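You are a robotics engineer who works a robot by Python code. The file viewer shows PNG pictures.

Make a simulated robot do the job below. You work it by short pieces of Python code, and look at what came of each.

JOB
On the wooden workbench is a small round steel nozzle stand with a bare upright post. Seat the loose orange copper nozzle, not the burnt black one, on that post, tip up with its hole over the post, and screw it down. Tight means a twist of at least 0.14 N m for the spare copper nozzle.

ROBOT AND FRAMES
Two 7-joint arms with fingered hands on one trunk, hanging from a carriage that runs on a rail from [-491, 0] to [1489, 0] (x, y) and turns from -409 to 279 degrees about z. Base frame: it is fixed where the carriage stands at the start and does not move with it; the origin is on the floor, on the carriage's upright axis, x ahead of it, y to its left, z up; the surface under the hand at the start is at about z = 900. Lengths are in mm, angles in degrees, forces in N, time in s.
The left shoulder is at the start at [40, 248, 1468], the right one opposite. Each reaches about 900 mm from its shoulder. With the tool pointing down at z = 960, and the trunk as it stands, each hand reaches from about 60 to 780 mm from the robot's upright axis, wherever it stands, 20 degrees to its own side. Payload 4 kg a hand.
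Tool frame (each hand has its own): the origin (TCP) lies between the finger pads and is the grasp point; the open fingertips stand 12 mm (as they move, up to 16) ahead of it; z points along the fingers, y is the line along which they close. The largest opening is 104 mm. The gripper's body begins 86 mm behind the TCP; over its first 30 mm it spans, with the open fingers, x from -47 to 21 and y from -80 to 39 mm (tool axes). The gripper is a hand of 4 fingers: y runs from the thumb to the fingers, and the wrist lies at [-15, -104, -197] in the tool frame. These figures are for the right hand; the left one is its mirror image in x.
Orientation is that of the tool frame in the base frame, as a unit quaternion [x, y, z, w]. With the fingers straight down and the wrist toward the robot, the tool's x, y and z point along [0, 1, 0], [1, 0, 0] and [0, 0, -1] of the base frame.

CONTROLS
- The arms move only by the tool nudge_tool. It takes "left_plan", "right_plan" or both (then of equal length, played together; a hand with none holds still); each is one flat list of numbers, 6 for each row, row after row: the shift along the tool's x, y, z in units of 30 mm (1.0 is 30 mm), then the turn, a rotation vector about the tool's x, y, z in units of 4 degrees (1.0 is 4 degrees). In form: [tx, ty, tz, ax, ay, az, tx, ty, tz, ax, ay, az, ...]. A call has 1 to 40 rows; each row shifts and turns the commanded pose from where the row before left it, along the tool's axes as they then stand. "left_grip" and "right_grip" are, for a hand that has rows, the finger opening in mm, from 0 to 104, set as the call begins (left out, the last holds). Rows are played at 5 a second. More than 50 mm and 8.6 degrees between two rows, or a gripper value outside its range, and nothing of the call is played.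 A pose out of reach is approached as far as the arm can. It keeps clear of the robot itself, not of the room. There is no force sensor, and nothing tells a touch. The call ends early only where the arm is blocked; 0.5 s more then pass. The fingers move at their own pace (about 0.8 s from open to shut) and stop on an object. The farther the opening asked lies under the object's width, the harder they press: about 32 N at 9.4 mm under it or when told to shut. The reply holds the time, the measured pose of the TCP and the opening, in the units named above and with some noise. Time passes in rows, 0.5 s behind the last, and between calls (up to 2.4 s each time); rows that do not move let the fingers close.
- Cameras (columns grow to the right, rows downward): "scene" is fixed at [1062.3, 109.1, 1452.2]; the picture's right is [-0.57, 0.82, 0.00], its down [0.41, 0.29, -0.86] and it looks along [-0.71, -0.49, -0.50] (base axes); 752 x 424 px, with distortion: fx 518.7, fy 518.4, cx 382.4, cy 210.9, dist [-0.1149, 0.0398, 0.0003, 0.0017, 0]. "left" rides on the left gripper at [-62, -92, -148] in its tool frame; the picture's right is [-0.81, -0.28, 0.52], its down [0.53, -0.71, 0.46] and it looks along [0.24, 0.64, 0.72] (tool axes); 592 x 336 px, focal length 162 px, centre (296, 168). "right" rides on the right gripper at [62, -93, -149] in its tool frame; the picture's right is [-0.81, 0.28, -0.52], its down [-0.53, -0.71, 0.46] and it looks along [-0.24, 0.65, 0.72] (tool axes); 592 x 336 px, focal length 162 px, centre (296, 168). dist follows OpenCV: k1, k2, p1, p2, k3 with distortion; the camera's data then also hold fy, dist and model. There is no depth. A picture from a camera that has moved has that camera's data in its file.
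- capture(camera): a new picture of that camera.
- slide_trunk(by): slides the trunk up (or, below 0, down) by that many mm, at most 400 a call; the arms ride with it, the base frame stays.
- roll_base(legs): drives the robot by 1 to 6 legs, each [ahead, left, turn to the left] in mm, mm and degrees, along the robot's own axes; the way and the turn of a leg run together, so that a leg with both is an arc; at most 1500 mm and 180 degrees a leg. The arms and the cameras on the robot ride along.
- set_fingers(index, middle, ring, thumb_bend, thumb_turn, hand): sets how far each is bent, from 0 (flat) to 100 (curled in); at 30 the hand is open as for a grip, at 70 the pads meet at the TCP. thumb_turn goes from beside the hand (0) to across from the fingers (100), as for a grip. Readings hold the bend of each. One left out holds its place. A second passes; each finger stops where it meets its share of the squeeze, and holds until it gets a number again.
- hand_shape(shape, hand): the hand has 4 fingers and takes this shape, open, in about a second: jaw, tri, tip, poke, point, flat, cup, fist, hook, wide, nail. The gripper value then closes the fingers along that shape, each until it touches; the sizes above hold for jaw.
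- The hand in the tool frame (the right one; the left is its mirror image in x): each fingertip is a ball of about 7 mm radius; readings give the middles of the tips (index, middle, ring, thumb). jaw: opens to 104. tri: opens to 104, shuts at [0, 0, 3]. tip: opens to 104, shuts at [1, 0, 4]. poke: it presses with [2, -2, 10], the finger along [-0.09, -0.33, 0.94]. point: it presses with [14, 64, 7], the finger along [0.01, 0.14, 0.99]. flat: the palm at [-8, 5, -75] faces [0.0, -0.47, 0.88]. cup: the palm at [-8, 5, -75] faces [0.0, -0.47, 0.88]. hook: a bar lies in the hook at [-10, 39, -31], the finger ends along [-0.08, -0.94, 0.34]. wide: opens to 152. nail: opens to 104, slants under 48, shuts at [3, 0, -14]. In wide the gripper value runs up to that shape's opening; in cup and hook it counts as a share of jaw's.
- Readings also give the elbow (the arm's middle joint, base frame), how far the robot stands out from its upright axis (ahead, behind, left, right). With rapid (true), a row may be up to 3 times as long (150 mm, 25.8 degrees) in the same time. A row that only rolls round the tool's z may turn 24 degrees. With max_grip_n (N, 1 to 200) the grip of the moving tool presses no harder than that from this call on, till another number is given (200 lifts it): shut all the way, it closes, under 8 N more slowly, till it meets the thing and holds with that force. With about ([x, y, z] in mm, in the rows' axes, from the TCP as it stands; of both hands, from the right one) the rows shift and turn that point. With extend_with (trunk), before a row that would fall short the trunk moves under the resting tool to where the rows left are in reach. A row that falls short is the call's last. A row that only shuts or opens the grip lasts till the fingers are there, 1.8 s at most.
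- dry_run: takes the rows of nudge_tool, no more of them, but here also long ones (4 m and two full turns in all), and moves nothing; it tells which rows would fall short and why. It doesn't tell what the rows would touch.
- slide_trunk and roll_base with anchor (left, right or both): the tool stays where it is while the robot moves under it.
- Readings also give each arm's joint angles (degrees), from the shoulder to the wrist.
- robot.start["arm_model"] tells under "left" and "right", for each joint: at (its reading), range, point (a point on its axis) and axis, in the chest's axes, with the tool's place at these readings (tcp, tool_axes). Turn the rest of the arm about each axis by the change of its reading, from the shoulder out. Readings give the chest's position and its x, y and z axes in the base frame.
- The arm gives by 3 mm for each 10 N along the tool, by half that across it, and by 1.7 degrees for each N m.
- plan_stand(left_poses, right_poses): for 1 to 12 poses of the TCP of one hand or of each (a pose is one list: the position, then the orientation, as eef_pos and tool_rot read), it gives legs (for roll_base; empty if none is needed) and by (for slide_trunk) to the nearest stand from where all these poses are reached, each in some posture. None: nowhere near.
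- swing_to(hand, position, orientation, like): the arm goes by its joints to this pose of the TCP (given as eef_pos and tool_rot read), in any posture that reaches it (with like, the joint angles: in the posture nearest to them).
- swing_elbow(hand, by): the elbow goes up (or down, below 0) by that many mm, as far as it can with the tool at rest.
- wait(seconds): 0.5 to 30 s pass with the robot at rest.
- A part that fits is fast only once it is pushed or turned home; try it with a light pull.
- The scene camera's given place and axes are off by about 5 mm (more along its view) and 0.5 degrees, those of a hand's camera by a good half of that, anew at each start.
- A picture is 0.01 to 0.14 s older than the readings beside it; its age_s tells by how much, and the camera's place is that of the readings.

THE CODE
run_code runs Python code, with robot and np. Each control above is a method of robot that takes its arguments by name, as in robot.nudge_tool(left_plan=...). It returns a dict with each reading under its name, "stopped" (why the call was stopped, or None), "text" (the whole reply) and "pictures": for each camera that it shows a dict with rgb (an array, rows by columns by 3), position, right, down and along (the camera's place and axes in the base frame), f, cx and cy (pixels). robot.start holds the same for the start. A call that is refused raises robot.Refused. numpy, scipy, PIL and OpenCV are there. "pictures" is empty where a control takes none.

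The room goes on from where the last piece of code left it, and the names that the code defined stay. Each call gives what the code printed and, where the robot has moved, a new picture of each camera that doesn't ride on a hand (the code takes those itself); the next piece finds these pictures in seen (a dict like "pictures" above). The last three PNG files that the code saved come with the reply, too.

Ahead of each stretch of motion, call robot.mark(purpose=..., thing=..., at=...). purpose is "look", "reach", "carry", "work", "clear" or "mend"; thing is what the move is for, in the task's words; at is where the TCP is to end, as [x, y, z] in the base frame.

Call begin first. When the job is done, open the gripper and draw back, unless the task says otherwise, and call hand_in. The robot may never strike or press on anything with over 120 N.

Request:
begin()

```text
The code runs in /workdir/runs/start0.
time: 0.0
left_eef_pos: [550.1, 15.7, 1116.5]
left_tool_rot: [0.707, 0.707, 0.001, 0.0]
left_gripper_width: 103.5
left_shape: jaw
left_bend: [30.0, 30.0, 30.0, 30.0, 97.0]
left_fingertips: [[-6.7, 58.5, 2.9], [10.9, 59.1, 4.0], [27.7, 59.6, 0.1], [-0.5, -58.9, 2.1]]
left_joint angles: [28.9, 7.7, -42.9, 99.1, 0.1, -88.0, 43.4]
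left_elbow: [214.4, 272.3, 1195.0]
right_eef_pos: [337.3, -389.6, 1166.3]
right_tool_rot: [0.707, 0.707, 0.0, -0.001]
right_gripper_width: 103.7
right_shape: jaw
right_bend: [30.0, 30.0, 30.0, 30.0, 97.0]
right_fingertips: [[6.5, 58.2, 2.8], [-10.5, 58.9, 3.6], [-27.8, 59.8, 0.3], [0.7, -58.7, 1.3]]
right_joint angles: [17.1, 119.5, -54.2, 143.8, 25.7, -27.9, 84.1]
right_elbow: [16.7, -539.8, 1606.3]
trunk travel left (down, up): [-590.0, 173.0]
robot x, y, heading: [0.4, -3.1, 0.0]
stands out: [626.0, 94.0, 340.0, 620.0]
chest position: [-1.0, 0.2, 1468.6]
chest axes: [[1.0, 0.0, 0.0], [0.0, 1.0, 0.0], [0.0, 0.0, 1.0]]
at 0 s; pictures: scene
```

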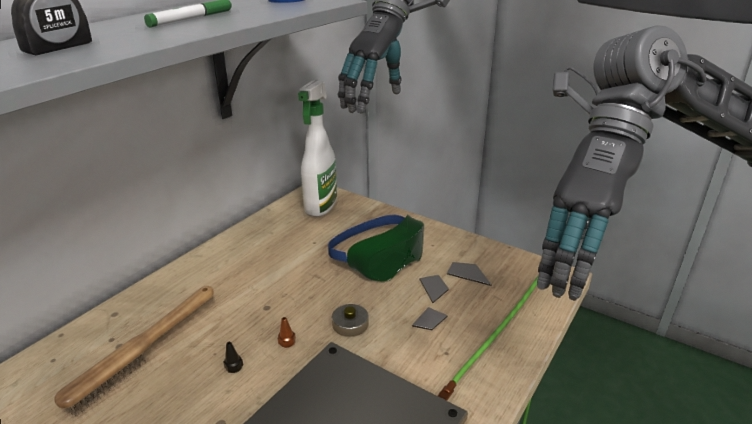

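```python
import cv2, json
from PIL import Image
print(robot.start.keys())
print(robot.start['arm_model'])
def save(p,name,s=1,box=None):
    im=Image.fromarray(np.asarray(p['rgb']).astype(np.uint8))
    if box: im=im.crop(box)
    im=im.resize((int(im.width*s),int(im.height*s)),Image.BICUBIC)
    im.save(name)
S0=robot.capture(camera='scene')
print(S0['text'])
p=S0['pictures']['scene']
print({k:v for k,v in p.items() if k!='rgb'})
save(p,'s.png',6,(200,280,400,400))
L0=robot.capture(camera='left')['pictures']['left']
R0=robot.capture(camera='right')['pictures']['right']
save(L0,'l.png',2);save(R0,'r.png',2)
print({k:v for k,v in L0.items() if k!='rgb'})
print({k:v for k,v in R0.items() if k!='rgb'})
```

```text
dict_keys(['stopped', 'text', 'time', 'left_eef_pos', 'left_tool_rot', 'left_gripper_width', 'left_shape', 'left_bend', 'left_fingertips', 'left_joint angles', 'left_elbow', 'right_eef_pos', 'right_tool_rot', 'right_gripper_width', 'right_shape', 'right_bend', 'right_fingertips', 'right_joint angles', 'right_elbow', 'trunk travel left (down, up)', 'robot x, y, heading', 'stands out', 'chest position', 'chest axes', 'pictures', 'arm_model'])
{'left': {'at': [28.94, 7.69, -42.85, 99.08, 0.11, -87.97, 43.4], 'range': [[-66.0, 170.0], [-23.0, 147.0], [-147.0, 147.0], [2.0, 144.0], [-164.0, 164.0], [-115.0, 115.0], [-172.0, 172.0]], 'point': [[40.0, 176.5, 0.0], [40.0, 248.3, 0.0], [86.7, 261.3, -84.4], [216.7, 271.0, -272.9], [302.2, 194.5, -252.0], [446.0, 30.4, -154.4], [479.1, 30.4, -198.3]], 'axis': [[0.0, -1.0, 0.0], [0.8752, 0.0, 0.4838], [-0.4795, -0.1338, 0.8673], [-0.5477, -0.7265, -0.4149], [-0.6014, 0.6866, -0.4084], [-0.5488, -0.7266, -0.4133], [-0.6015, -0.0001, 0.7989]], 'slides': [False, False, False, False, False, False, False], 'tcp': [550.3, 15.4,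 -351.7], 'tool_axes': [[0.0, 1.0, 0.0001], [1.0, 0.0, -0.0004], [-0.0004, 0.0001, -1.0]]}, 'right': {'at': [17.08, 119.52, -54.21, 143.81, 25.72, -27.9, 84.07], 'range': [[-66.0, 170.0], [-23.0, 147.0], [-147.0, 147.0], [2.0, 144.0], [-164.0, 164.0], [-115.0, 115.0], [-172.0, 172.0]], 'point': [[40.0, -176.5, 0.0], [40.0, -248.3, 0.0], [25.9, -333.0, 45.9], [16.6, -542.9, 137.4], [97.0, -516.2, 57.3], [233.1, -404.7, -104.6], [266.2, -404.7, -148.5]], 'axis': [[0.0, -1.0, 0.0], [-0.9559, 0.0, -0.2938], [-0.1447, -0.8702, 0.4709], [0.6259, 0.2881, 0.7248], [0.5693, 0.4664, -0.677], [0.7952, -0.1033, 0.5975], [0.6008, 0.001, -0.7994]], 'slides': [False, False, False, False, False, False, False], 'tcp': [337.3, -389.5, -301.9], 'tool_axes': [[-0.0005, 1.0, 0.0008], [1.0, 0.0005, -0.0013], [-0.0013, 0.0008, -1.0]]}}
taken
{'position': array([1062.3,  109.1, 1452.2]), 'right': array([-0.5697,  0.8219,  0.    ]), 'down': array([ 0.4145,  0.2873, -0.8635]), 'along': array([-0.7097, -0.4919, -0.5044]), 'f': 518.7, 'cx': 382.4, 'cy': 210.9, 'fy': 518.4, 'dist': array([-0.1149,  0.0398,  0.0003,  0.0017,  0.    ]), 'model': 'radial', 'age_s': 0.095}
{'position': array([ 459.3,  -44.5, 1265.9]), 'right': array([-0.276 , -0.8107, -0.5162]), 'down': array([-0.7132,  0.5328, -0.4555]), 'along': array([ 0.6445,  0.2424, -0.7252]), 'f': 161.8, 'cx': 296.0, 'cy': 168.0, 'age_s': 0.12}
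{'position': array([ 244.9, -328.2, 1314. ]), 'right': array([ 0.2745, -0.8113,  0.5163]), 'down': array([-0.7139, -0.5316, -0.4558]), 'along': array([ 0.6443, -0.2435, -0.7251]), 'f': 161.8, 'cx': 296.0, 'cy': 168.0, 'age_s': 0.106}
at 0 s; pictures: s.png, l.png, r.png
```

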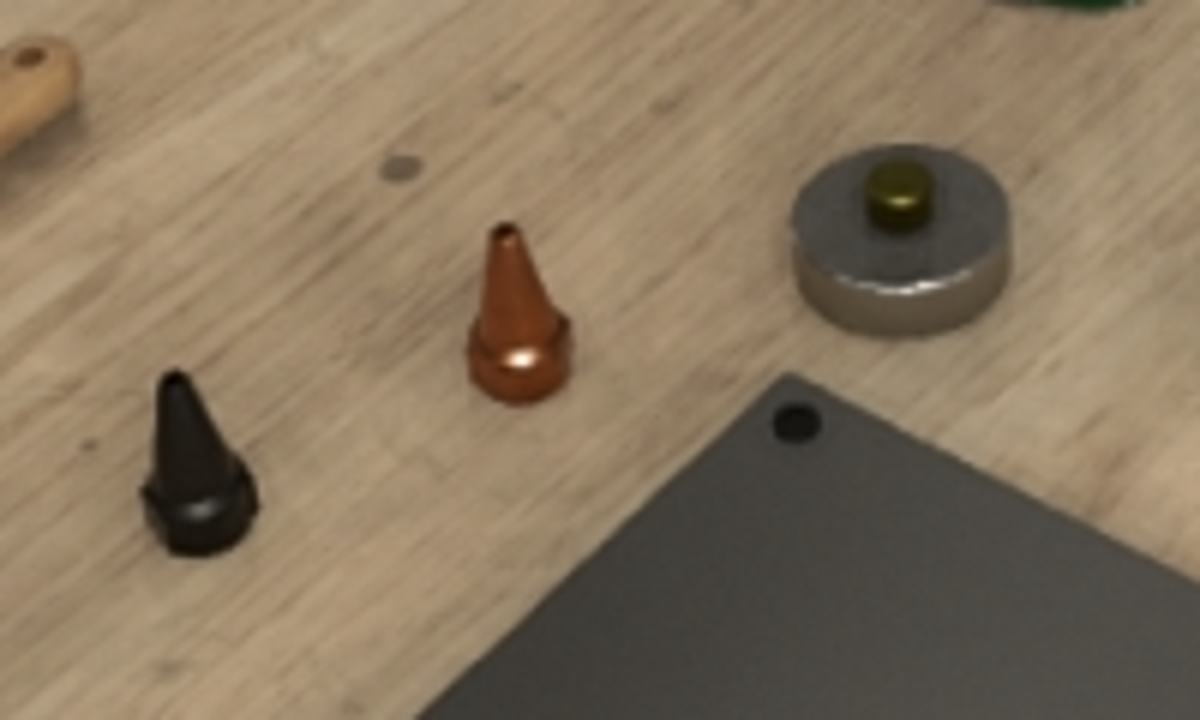

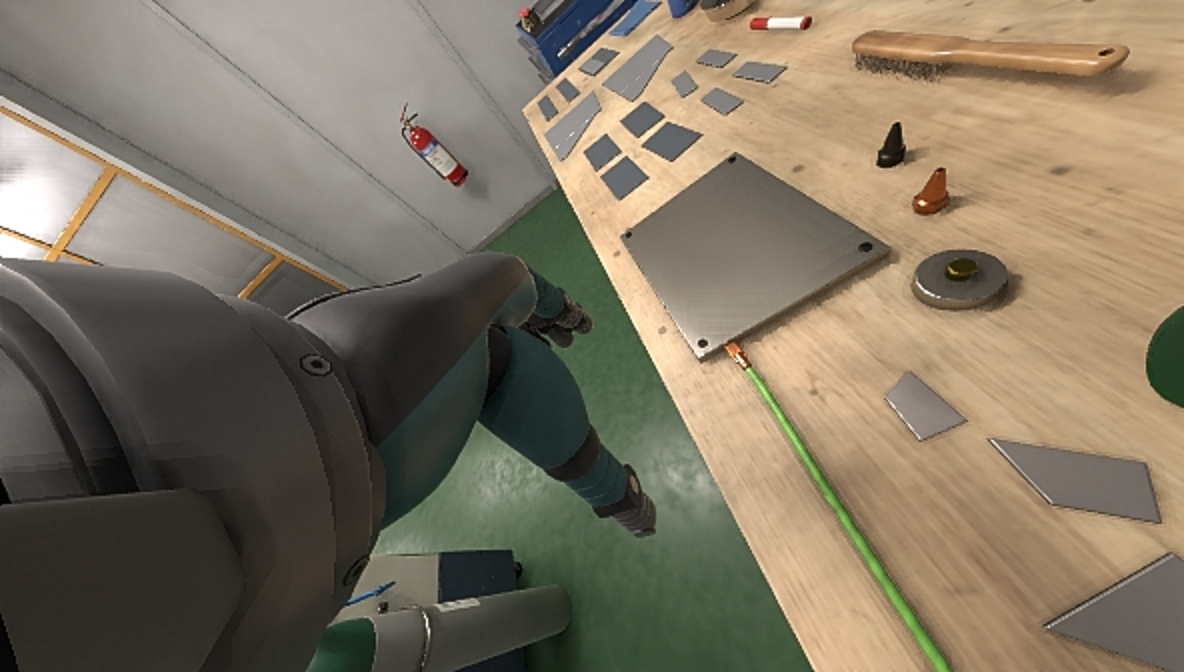

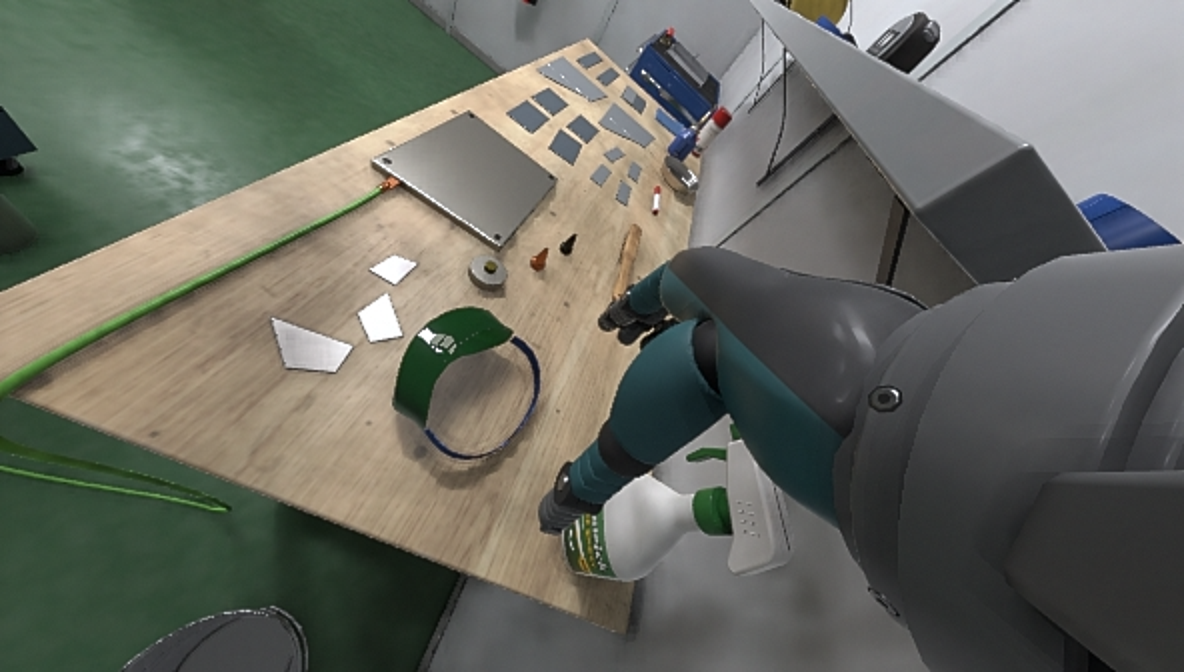

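```python
from scipy.spatial.transform import Rotation as Rot
def ray(p,u,v):
    f=p['f'];fy=p.get('fy',f)
    if 'dist' in p:
        K=np.array([[f,0,p['cx']],[0,fy,p['cy']],[0,0,1]])
        x,y=cv2.undistortPoints(np.array([[[u,v]]],float),K,np.array(p['dist']))[0,0]
    else:
        x,y=(u-p['cx'])/f,(v-p['cy'])/fy
    d=x*np.array(p['right'])+y*np.array(p['down'])+np.array(p['along'])
    return np.array(p['position'],float),d/np.linalg.norm(d)
def proj(p,X):
    X=np.atleast_2d(np.array(X,float))-p['position']
    x=X@p['right']/(X@p['along']);y=X@p['down']/(X@p['along'])
    if 'dist' in p:
        k1,k2,p1,p2,k3=p['dist'];r2=x*x+y*y;g=1+k1*r2+k2*r2**2+k3*r2**3
        x,y=x*g+2*p1*x*y+p2*(r2+2*x*x),y*g+p1*(r2+2*y*y)+2*p2*x*y
    return np.c_[p['f']*x+p['cx'],p.get('fy',p['f'])*y+p['cy']]
def onz(p,u,v,z):
    o,d=ray(p,u,v);return o+d*(z-o[2])/d[2]
def tri(obs):
    A=np.zeros((3,3));b=np.zeros(3)
    rs=[ray(*o) for o in obs]
    for o,d in rs:
        M=np.eye(3)-np.outer(d,d);A+=M;b+=M@o
    X=np.linalg.solve(A,b)
    return X,[np.linalg.norm(np.cross(X-o,d)) for o,d in rs]
from PIL import ImageDraw
def zoom(p,name,box,s,pts=None,grid=10):
    im=Image.fromarray(np.asarray(p['rgb']).astype(np.uint8)).crop(box)
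    im=im.resize((im.width*s,im.height*s),Image.BICUBIC)
    d=ImageDraw.Draw(im)
    if grid:
        for u in range((box[0]//grid+1)*grid,box[2],grid):
            x=(u-box[0]+.5)*s;d.line([x,0,x,8],fill=(255,255,0));d.text((x+2,8),str(u),fill=(255,255,0))
        for v in range((box[1]//grid+1)*grid,box[3],grid):
            y=(v-box[1]+.5)*s;d.line([0,y,8,y],fill=(255,255,0));d.text((10,y-5),str(v),fill=(255,255,0))
    if pts is not None:
        for u,v in pts:
            x=(u-box[0]+.5)*s;y=(v-box[1]+.5)*s;d.ellipse([x-1.5,y-1.5,x+1.5,y+1.5],fill=(0,255,255))
    im.save(name)
SC=p
zoom(SC,'s.png',(265,295,385,365),10)
zoom(L0,'l.png',(425,50,525,160),8)
zoom(R0,'r.png',(225,105,305,155),14)
```

```text
at 0 s; pictures: s.png, l.png, r.png
```

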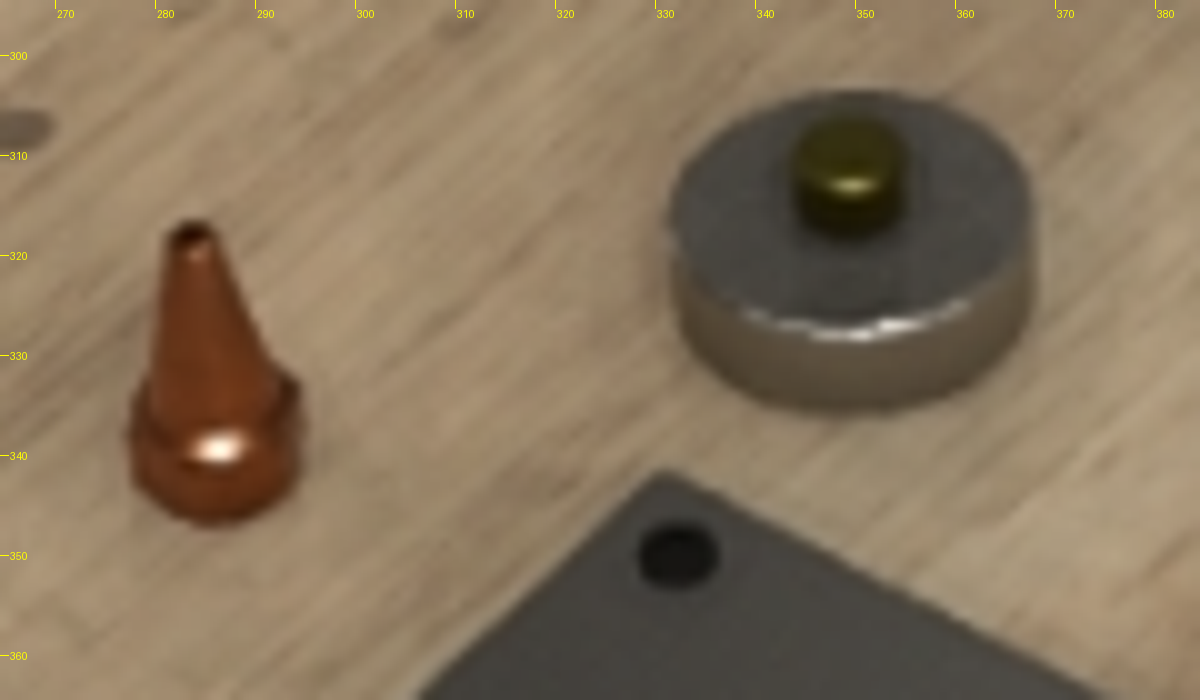

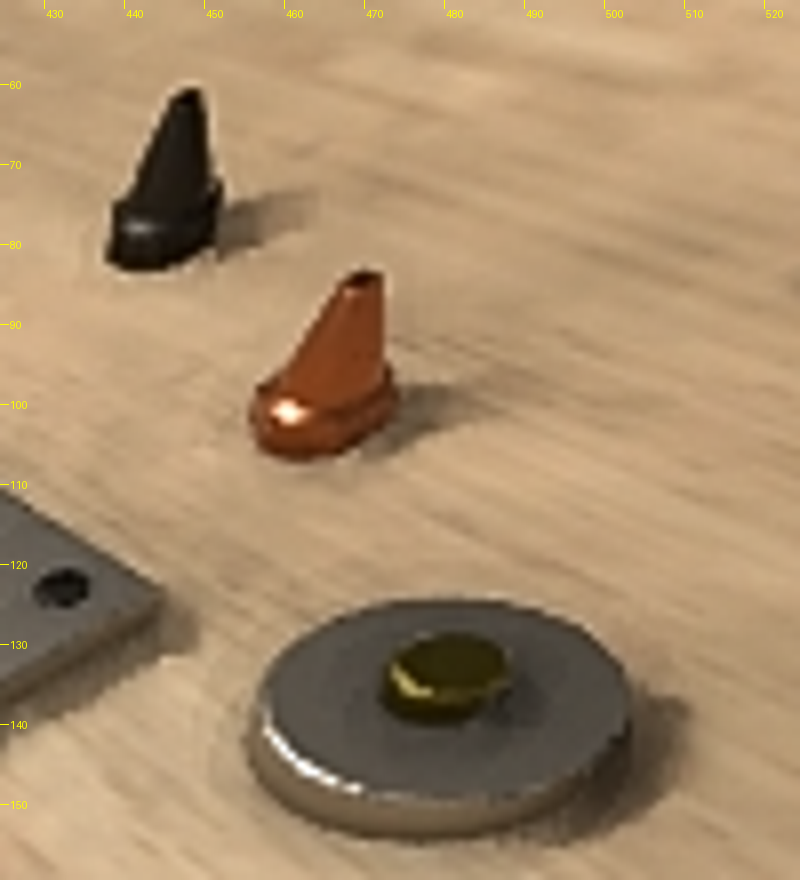

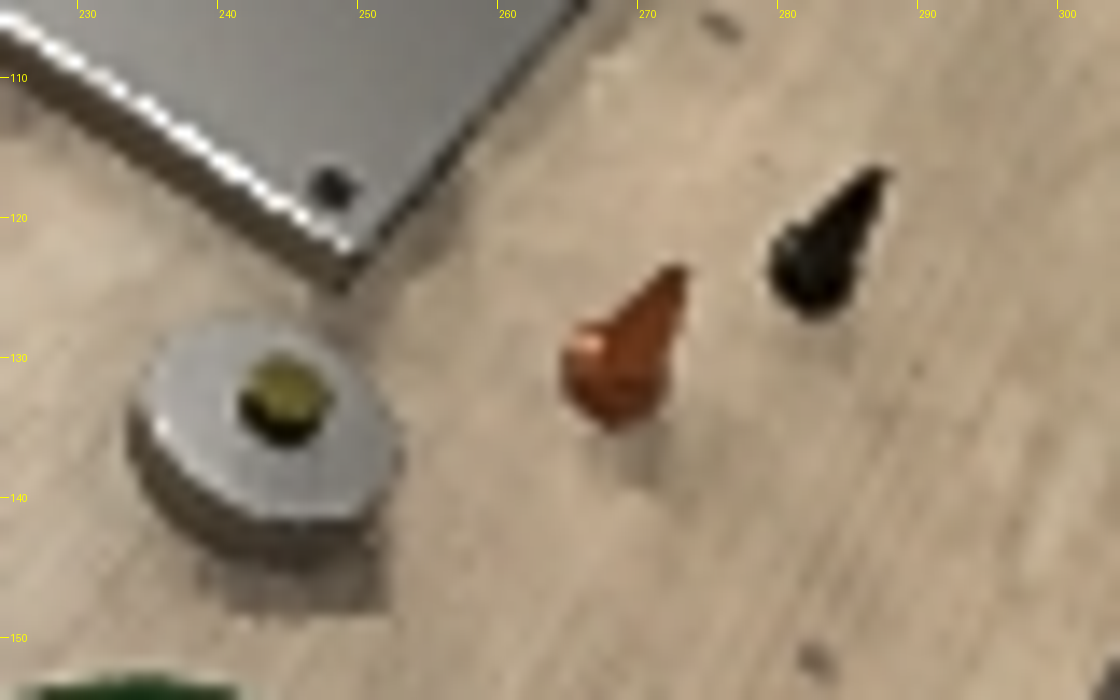

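```python
pts={'tip':[(283.5,318),(469.7,84.3),(272.8,123.8)],
'post':[(349.4,309.8),(480.7,132.7),(245.2,132.2)],
'hole':[(332.2,350.1),(432.2,123),(248.2,118)],
'btip':[(228.7,342.7),(448,61.5),(287.2,117)],
'standtop':[(349.6,315.6),(480.3,137),(243.7,134.3)]}
cams=[SC,L0,R0]
for k,v in pts.items():
    print(k,*tri([(c,*q) for c,q in zip(cams,v)]))
    print('   SL',*tri([(c,*q) for c,q in zip(cams[:2],v[:2])]))
    print('   LR',*tri([(c,*q) for c,q in zip(cams[1:],v[1:])]))
    print('   SR',*tri([(c,*q) for c,q in zip(cams[::2],v[::2])]))
```

```text
tip [ 681.65942338 -322.17089113  946.26972063] [np.float64(4.612187761671639), np.float64(2.263701800955496), np.float64(3.8457926372357853)]
   SL [ 681.81699072 -326.57994867  943.52904233] [np.float64(2.2740406032430354), np.float64(2.2740406032429323)]
   LR [ 676.74637447 -318.40668727  949.64908807] [np.float64(0.13807501061191418), np.float64(0.13807501061181543)]
   SR [ 683.27640031 -321.61606814  947.27538128] [np.float64(3.981553528596845), np.float64(3.9815535285968893)]
post [ 596.53571469 -268.49071904  928.15165231] [np.float64(5.113945474007665), np.float64(2.4908533172191034), np.float64(3.51452298381015)]
   SL [ 596.24818181 -272.43151671  924.8729179 ] [np.float64(3.0144112639115197), np.float64(3.0144112639113545)]
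   LR [ 593.43964678 -265.27269587  930.74543434] [np.float64(0.3810225847239896), np.float64(0.38102258472405126)]
   SR [ 597.94749613 -268.58127681  929.30041685] [np.float64(4.136361740678325), np.float64(4.136361740678275)]
hole [ 668.146102   -244.91287386  916.45378197] [np.float64(4.5904762252627025), np.float64(2.1445772464343253), np.float64(3.296496055035555)]
   SL [ 668.35376252 -248.06396718  913.8897851 ] [np.float64(2.7266999688997426), np.float64(2.726699968899669)]
   LR [ 664.51124474 -242.13940814  919.19683849] [np.float64(0.29929590497680963), np.float64(0.2992959049770228)]
   SR [ 669.31464217 -244.91958671  917.58109478] [np.float64(3.7845827217673977), np.float64(3.7845827217671983)]
btip [ 761.98839664 -350.50384518  945.77770996] [np.float64(3.204611864175802), np.float64(1.7334725540444083), np.float64(3.107586979799663)]
   SL [ 762.39058196 -353.98101348  943.9384096 ] [np.float64(1.3123742280496182), np.float64(1.3123742280496005)]
   LR [ 756.7537541  -347.28127144  948.95556739] [np.float64(0.08772073939196016), np.float64(0.08772073939187361)]
   SR [ 763.22780849 -349.76393289  946.4605228 ] [np.float64(2.9306349904976843), np.float64(2.930634990497932)]
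standtop [ 595.57486201 -268.38203215  916.84693288] [np.float64(5.732586944545514), np.float64(3.1566820569942595), np.float64(4.6417053827251715)]
   SL [ 594.85896351 -273.95307334  911.71535776] [np.float64(2.69914939224265), np.float64(2.69914939224266)]
   LR [ 590.56429008 -264.40492691  922.20113354] [np.float64(0.43792158576904144), np.float64(0.4379215857691037)]
   SR [ 597.99980125 -267.83788743  917.90786512] [np.float64(4.803050181003187), np.float64(4.80305018100331)]
at 0 s; pictures: none, as the robot has not moved
```

```python
def avgcap(cam,n=8):
    ps=[robot.capture(camera=cam)['pictures'][cam] for i in range(n)]
    q=dict(ps[0])
    q['rgbf']=np.mean([np.asarray(x['rgb'],float) for x in ps],0)
    q['rgb']=np.clip(q['rgbf']+.5,0,255).astype(np.uint8)
    for k in ['position','right','down','along']:
        q[k]=np.mean([x[k] for x in ps],0)
    q['sd']=np.std([x['position'] for x in ps],0)
    return q
SC=avgcap('scene');L0=avgcap('left');R0=avgcap('right')
print(L0['position'],L0['sd'],R0['position'],R0['sd'])
zoom(SC,'s.png',(180,200,560,424),4,grid=20)
zoom(L0,'l.png',(300,0,592,336),4,grid=20)
zoom(R0,'r.png',(110,30,350,240),5,grid=20)
```

```text
[ 459.3  -44.5 1265.9] [5.68434189e-14 0.00000000e+00 2.27373675e-13] [ 244.9 -328.2 1314. ] [2.84217094e-14 0.00000000e+00 0.00000000e+00]
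at 0 s; pictures: s.png, l.png, r.png
```

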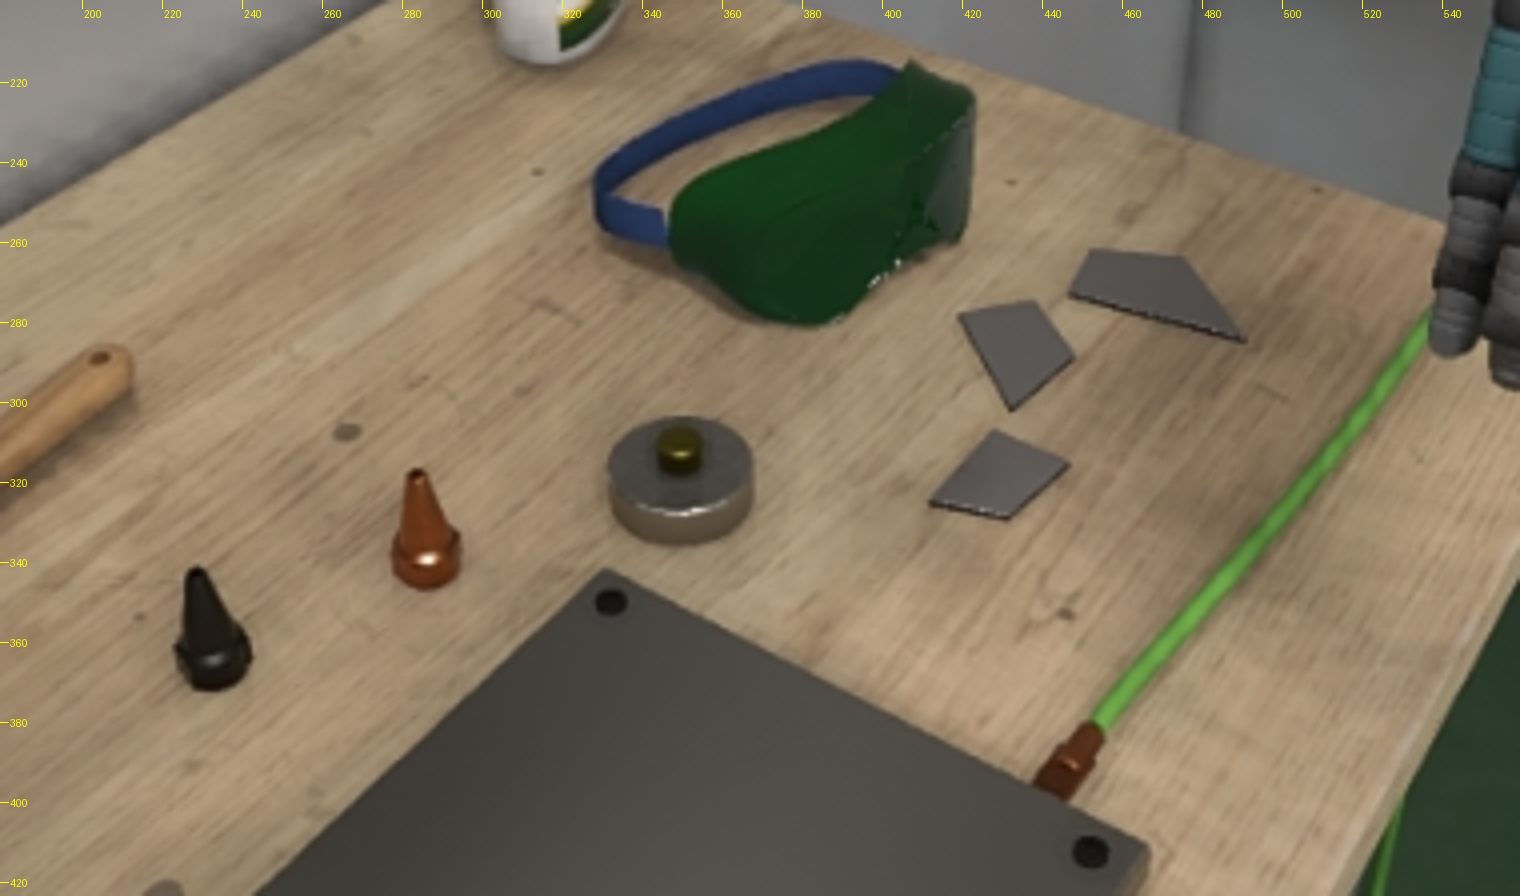

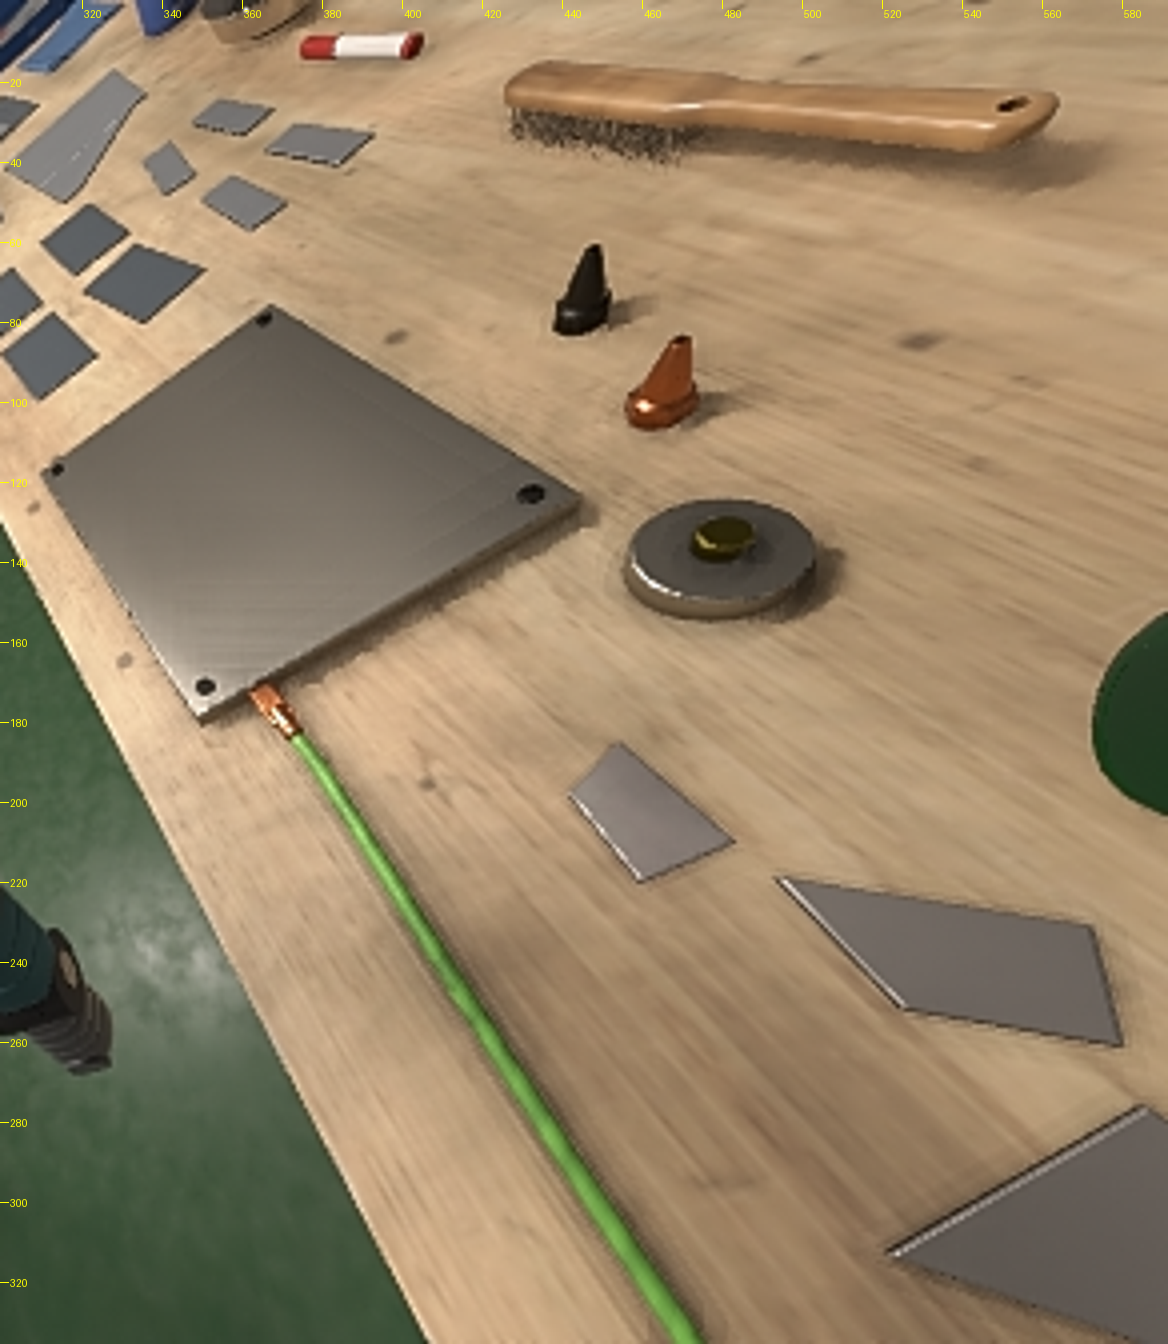

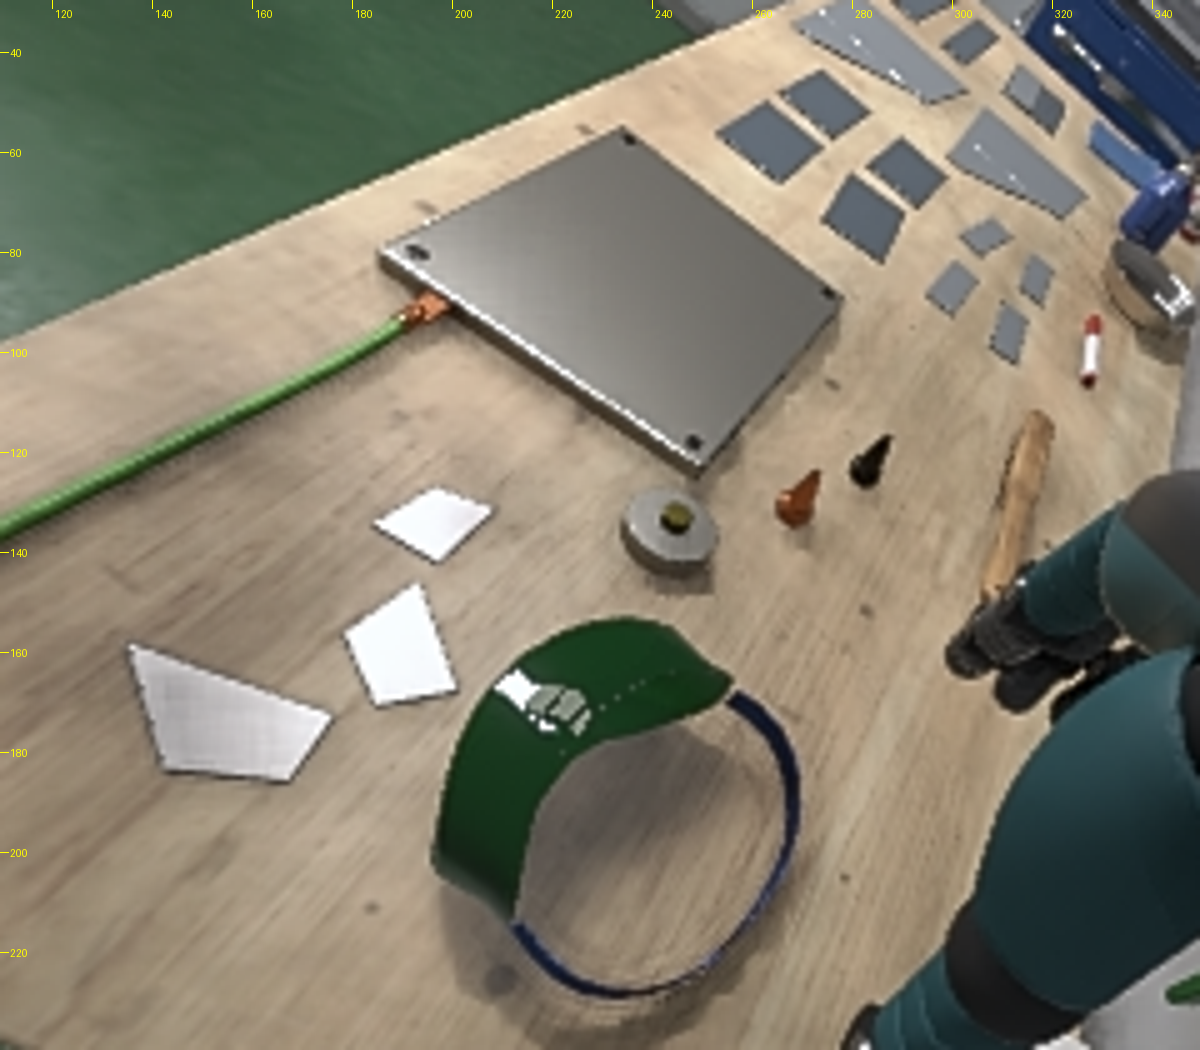

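```python
from scipy.optimize import least_squares
def zs(x,y):return (180+x/4-.5,200+y/4-.5)
def zl(x,y):return (300+x/4-.5,y/4-.5)
def zr(x,y):return (110+x/5-.5,30+y/5-.5)
F={
'hA':[(611,602),(531,494),(694,442)],'hB':[(1091,852),(205,686),(418,252)],'hC':[None,(57,469),(629,139)],'hD':[None,(264,319),(829,293)],
's1a':[(930,503),(618,742),(493,510)],'s1b':[(996,430),(735,841),(437,562)],'s1c':[(1070,464),(641,881),(374,523)],'s1d':[(1008,518),(569,795),(437,487)],
's2a':[(1012,410),(778,878),(418,584)],'s2b':[(959,314),(1092,926),(457,689)],'s2c':[(1033,300),(1123,1046),(377,706)],'s2d':[(1075,357),(903,1007),(345,634)],
's3a':[(1069,294),(1145,1106),(333,717)],'s3b':[(1091,248),None,(288,781)],'s3c':[(1183,257),None,(165,769)],'s3d':[(1247,341),(887,1252),(129,644)],
'K1':[(347,432),(920,342),(866,610)],'K2':[(1066,613),(428,783),(401,415)],'K3':[(538,172),None,(845,877)],'K4':[(1011,182),None,(372,908)],'K5':[(163,890),(396,337),(832,384)],
'K6':[None,(124,660),(427,207)],'K7':[None,(33,507),(586,129)],'bh':[(100,358),(1012,104),None]}
OB={k:[None if q is None else f(*q) for f,q in zip([zs,zl,zr],v)] for k,v in F.items()}
for k in ['tip','post','btip']:OB[k]=pts[k]
for c in (L0,R0): c['cx']=295.5;c['cy']=167.5
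def adj(p,d):
    q=dict(p);R=Rot.from_rotvec(np.radians(d[3:6])).as_matrix()
    M=np.array([p['right'],p['down'],p['along']]).T
    U,_,Vt=np.linalg.svd(M);M=U@Vt
    q['position']=p['position']+M@d[:3]
    M=M@R
    q['right'],q['down'],q['along']=M.T
    return q
cams=[SC,L0,R0];keys=list(OB)
X0=np.array([tri([(c,*q) for c,q in zip(cams,OB[k]) if q is not None])[0] for k in keys])
sig=[np.array([4,4,7,.4,.4,.4]),np.array([2,2,3,.3,.3,.3]),np.array([2,2,3,.3,.3,.3])]
def res(x):
    cs=[adj(c,x[6*i:6*i+6]) for i,c in enumerate(cams)]
    X=x[20:].reshape(-1,3);r=[]
    for k,P in zip(keys,X):
        for c,q in zip(cs,OB[k]):
            if q is not None:r+=list((proj(c,P)[0]-q)/.35)
        if k[0]=='K':r.append((P[2]-x[18])/.2)
        if k[0]=='s':r.append((P[2]-x[19])/.3)
    for i in range(3):r+=list(x[6*i:6*i+6]/sig[i])
    return np.array(r)
sol=least_squares(res,np.r_[np.zeros(18),900,902,X0.ravel()],loss='soft_l1')
np.set_printoptions(precision=2,suppress=True,linewidth=150)
print(sol.x[:18].reshape(3,6),sol.x[18:20],np.std(sol.fun))
XP=dict(zip(keys,sol.x[20:].reshape(-1,3)))
for k in keys:print(k,XP[k])
DC=sol.x[:18].reshape(3,6)
SCa,L0a,R0a=[adj(c,d) for c,d in zip(cams,DC)]
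st=robot.start
def tipsW(r,h):
    R=Rot.from_quat(r[h+'_tool_rot']).as_matrix()
    return np.array(r[h+'_eef_pos'])+np.array(r[h+'_fingertips'])@R.T
def circ(c,r,n=40):
    a=np.linspace(0,2*np.pi,n,endpoint=False);return np.array(c)+r*np.c_[np.cos(a),np.sin(a),0*a]
def ballpts(p,c,r=7,n=24):
    d=np.array(c)-p['position'];d/=np.linalg.norm(d);a=np.cross(d,[0.1,0.2,1]);a/=np.linalg.norm(a);b=np.cross(d,a)
    t=np.linspace(0,2*np.pi,n,endpoint=False)
    return proj(p,c+r*(np.outer(np.cos(t),a)+np.outer(np.sin(t),b)))
zoom(SCa,'s.png',(520,230,620,310),10,np.vstack([ballpts(SCa,c) for c in tipsW(st,'left')]))
zoom(SCa,'s2.png',(325,55,415,125),10,np.vstack([ballpts(SCa,c) for c in tipsW(st,'right')]))
zoom(R0a,'r.png',(250,130,360,280),7,np.vstack([ballpts(R0a,c) for c in tipsW(st,'right')]))
```

```text
[[ 2.96 -0.31  1.65 -0.16  0.42  0.27]
 [-0.43 -0.65  0.94 -0.13  0.11 -0.01]
 [ 0.21  0.65  0.11 -0.12 -0.16 -0.08]] [898.88 900.36] 0.47357302580529603
hA [ 664.9  -243.62  915.21]
hB [664.99 -53.19 915.4 ]
hC [915.42 -53.08 915.18]
hD [ 917.76 -244.35  913.72]
s1a [ 544.04 -185.31  900.29]
s1b [ 494.1  -185.63  900.46]
s1c [ 494.64 -151.3   900.37]
s1d [ 534.48 -156.39  900.29]
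s2a [ 478.73 -186.28  900.24]
s2b [ 437.44 -235.91  900.46]
s2c [ 410.89 -213.87  900.35]
s2d [ 434.43 -181.2   900.31]
s3a [ 397.85 -204.    900.33]
s3b [ 363.05 -210.66  900.48]
s3c [ 346.04 -173.72  900.46]
s3d [ 384.59 -125.77  900.25]
K1 [ 640.45 -400.6   898.84]
K2 [ 564.92 -115.01  898.9 ]
K3 [ 453.87 -459.66  898.89]
K4 [ 333.63 -268.9   898.86]
K5 [ 833.54 -291.19  898.93]
K6 [723.55 -19.12 898.88]
K7 [913.87 -19.02 898.88]
bh [ 696.57 -475.15  939.28]
tip [ 677.95 -320.85  945.31]
post [ 593.59 -266.89  926.92]
btip [ 757.51 -349.07  944.69]
at 0 s; pictures: s.png, s2.png, r.png
```

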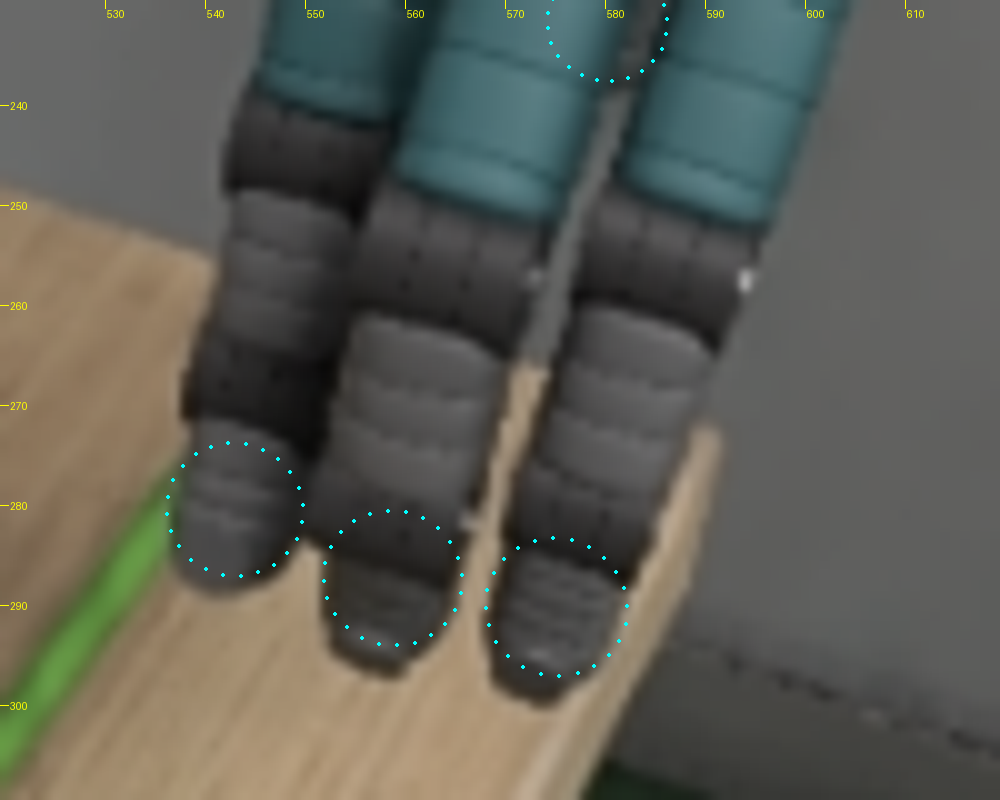

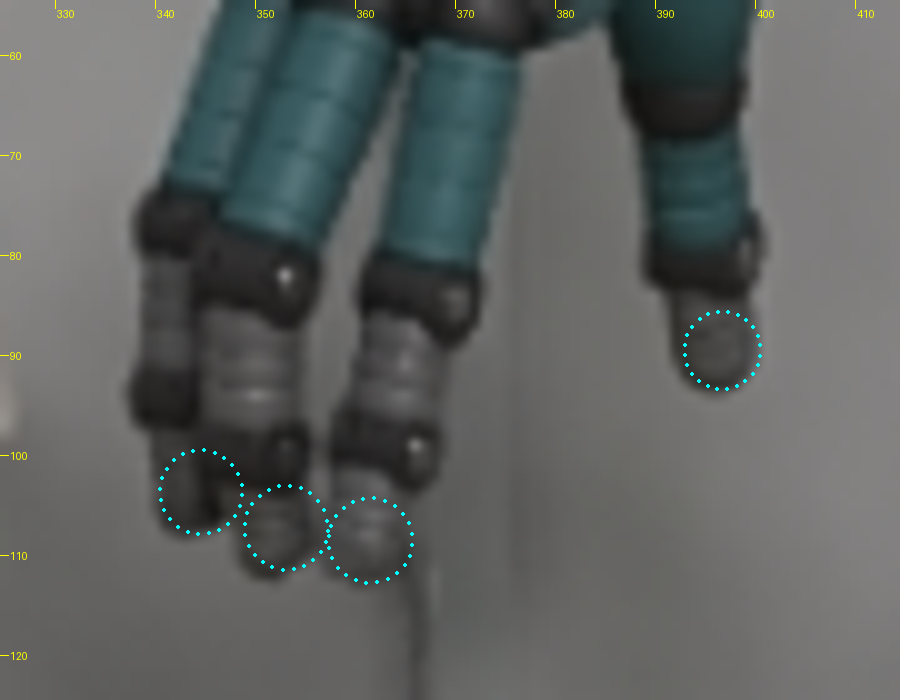

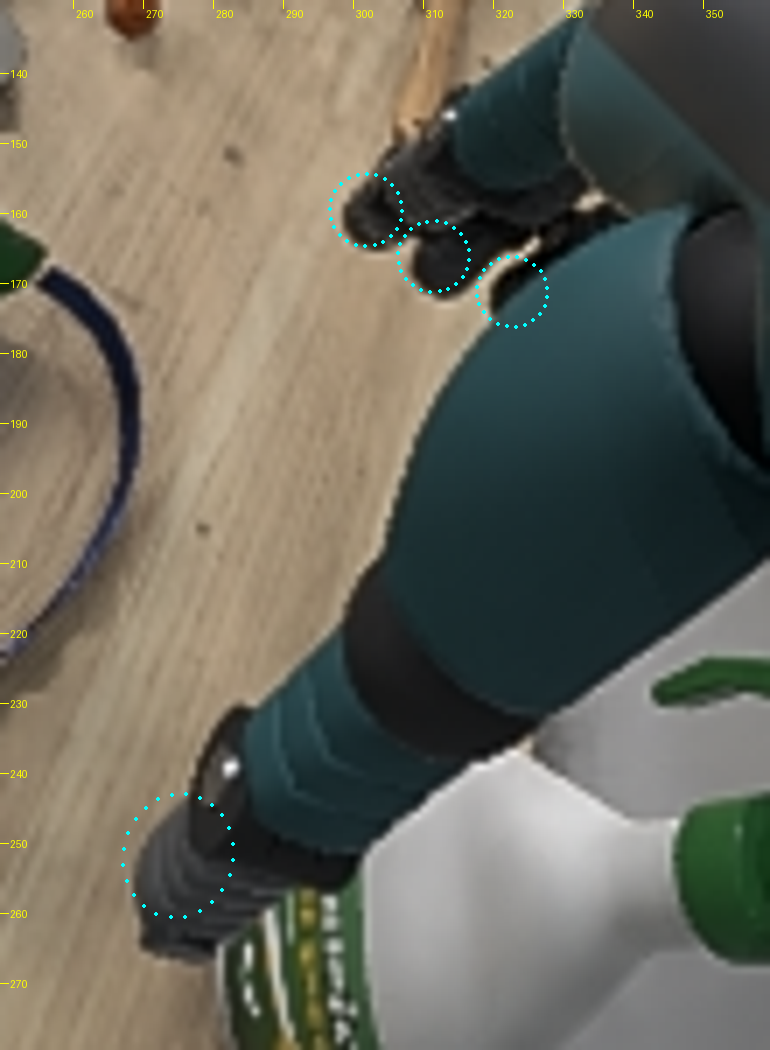

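```python
N=np.array([678,-320.9,899]);P=np.array([593.6,-266.9,899])
def rings(c,prof,n=36):return np.vstack([circ(c+[0,0,z],r,n) for r,z in prof])
M=np.vstack([rings(N,[(12,0),(12,13),(3.5,46)]),rings(P,[(27,0),(27,18),(8,18),(8,28)])])
zoom(SCa,'s.png',(270,298,374,352),14,proj(SCa,M))
zoom(L0a,'l.png',(430,55,510,160),11,proj(L0a,M))
q=dict(SCa);q['rgb']=np.clip((SC['rgbf']/255)**.55*255,0,255)
zoom(q,'s2.png',(215,308,305,378),15)
# shelf front edge: scene
e_s=[(0,90),(366,1)]
for z in (1250,1280,1300,1330):
    print(z,onz(SCa,0,90,z),onz(SCa,330,8,z), onz(R0a,515,72,z),onz(R0a,385,0,z))
```

```text
1250 [ 800.82 -723.84 1250.  ] [  40.61 -737.24 1250.  ] [-139.89  -54.07 1250.  ] [-3399.09     3.93  1250.  ]
1280 [ 839.28 -599.68 1280.  ] [ 192.18 -611.09 1280.  ] [  41.08 -183.37 1280.  ] [-1683.93  -152.67  1280.  ]
1300 [ 864.92 -516.91 1300.  ] [ 293.23 -526.99 1300.  ] [ 161.73 -269.56 1300.  ] [-540.49 -257.07 1300.  ]
1330 [ 903.38 -392.75 1330.  ] [ 444.8  -400.83 1330.  ] [ 342.7  -398.86 1330.  ] [1174.67 -413.66 1330.  ]
at 0 s; pictures: s.png, l.png, s2.png
```

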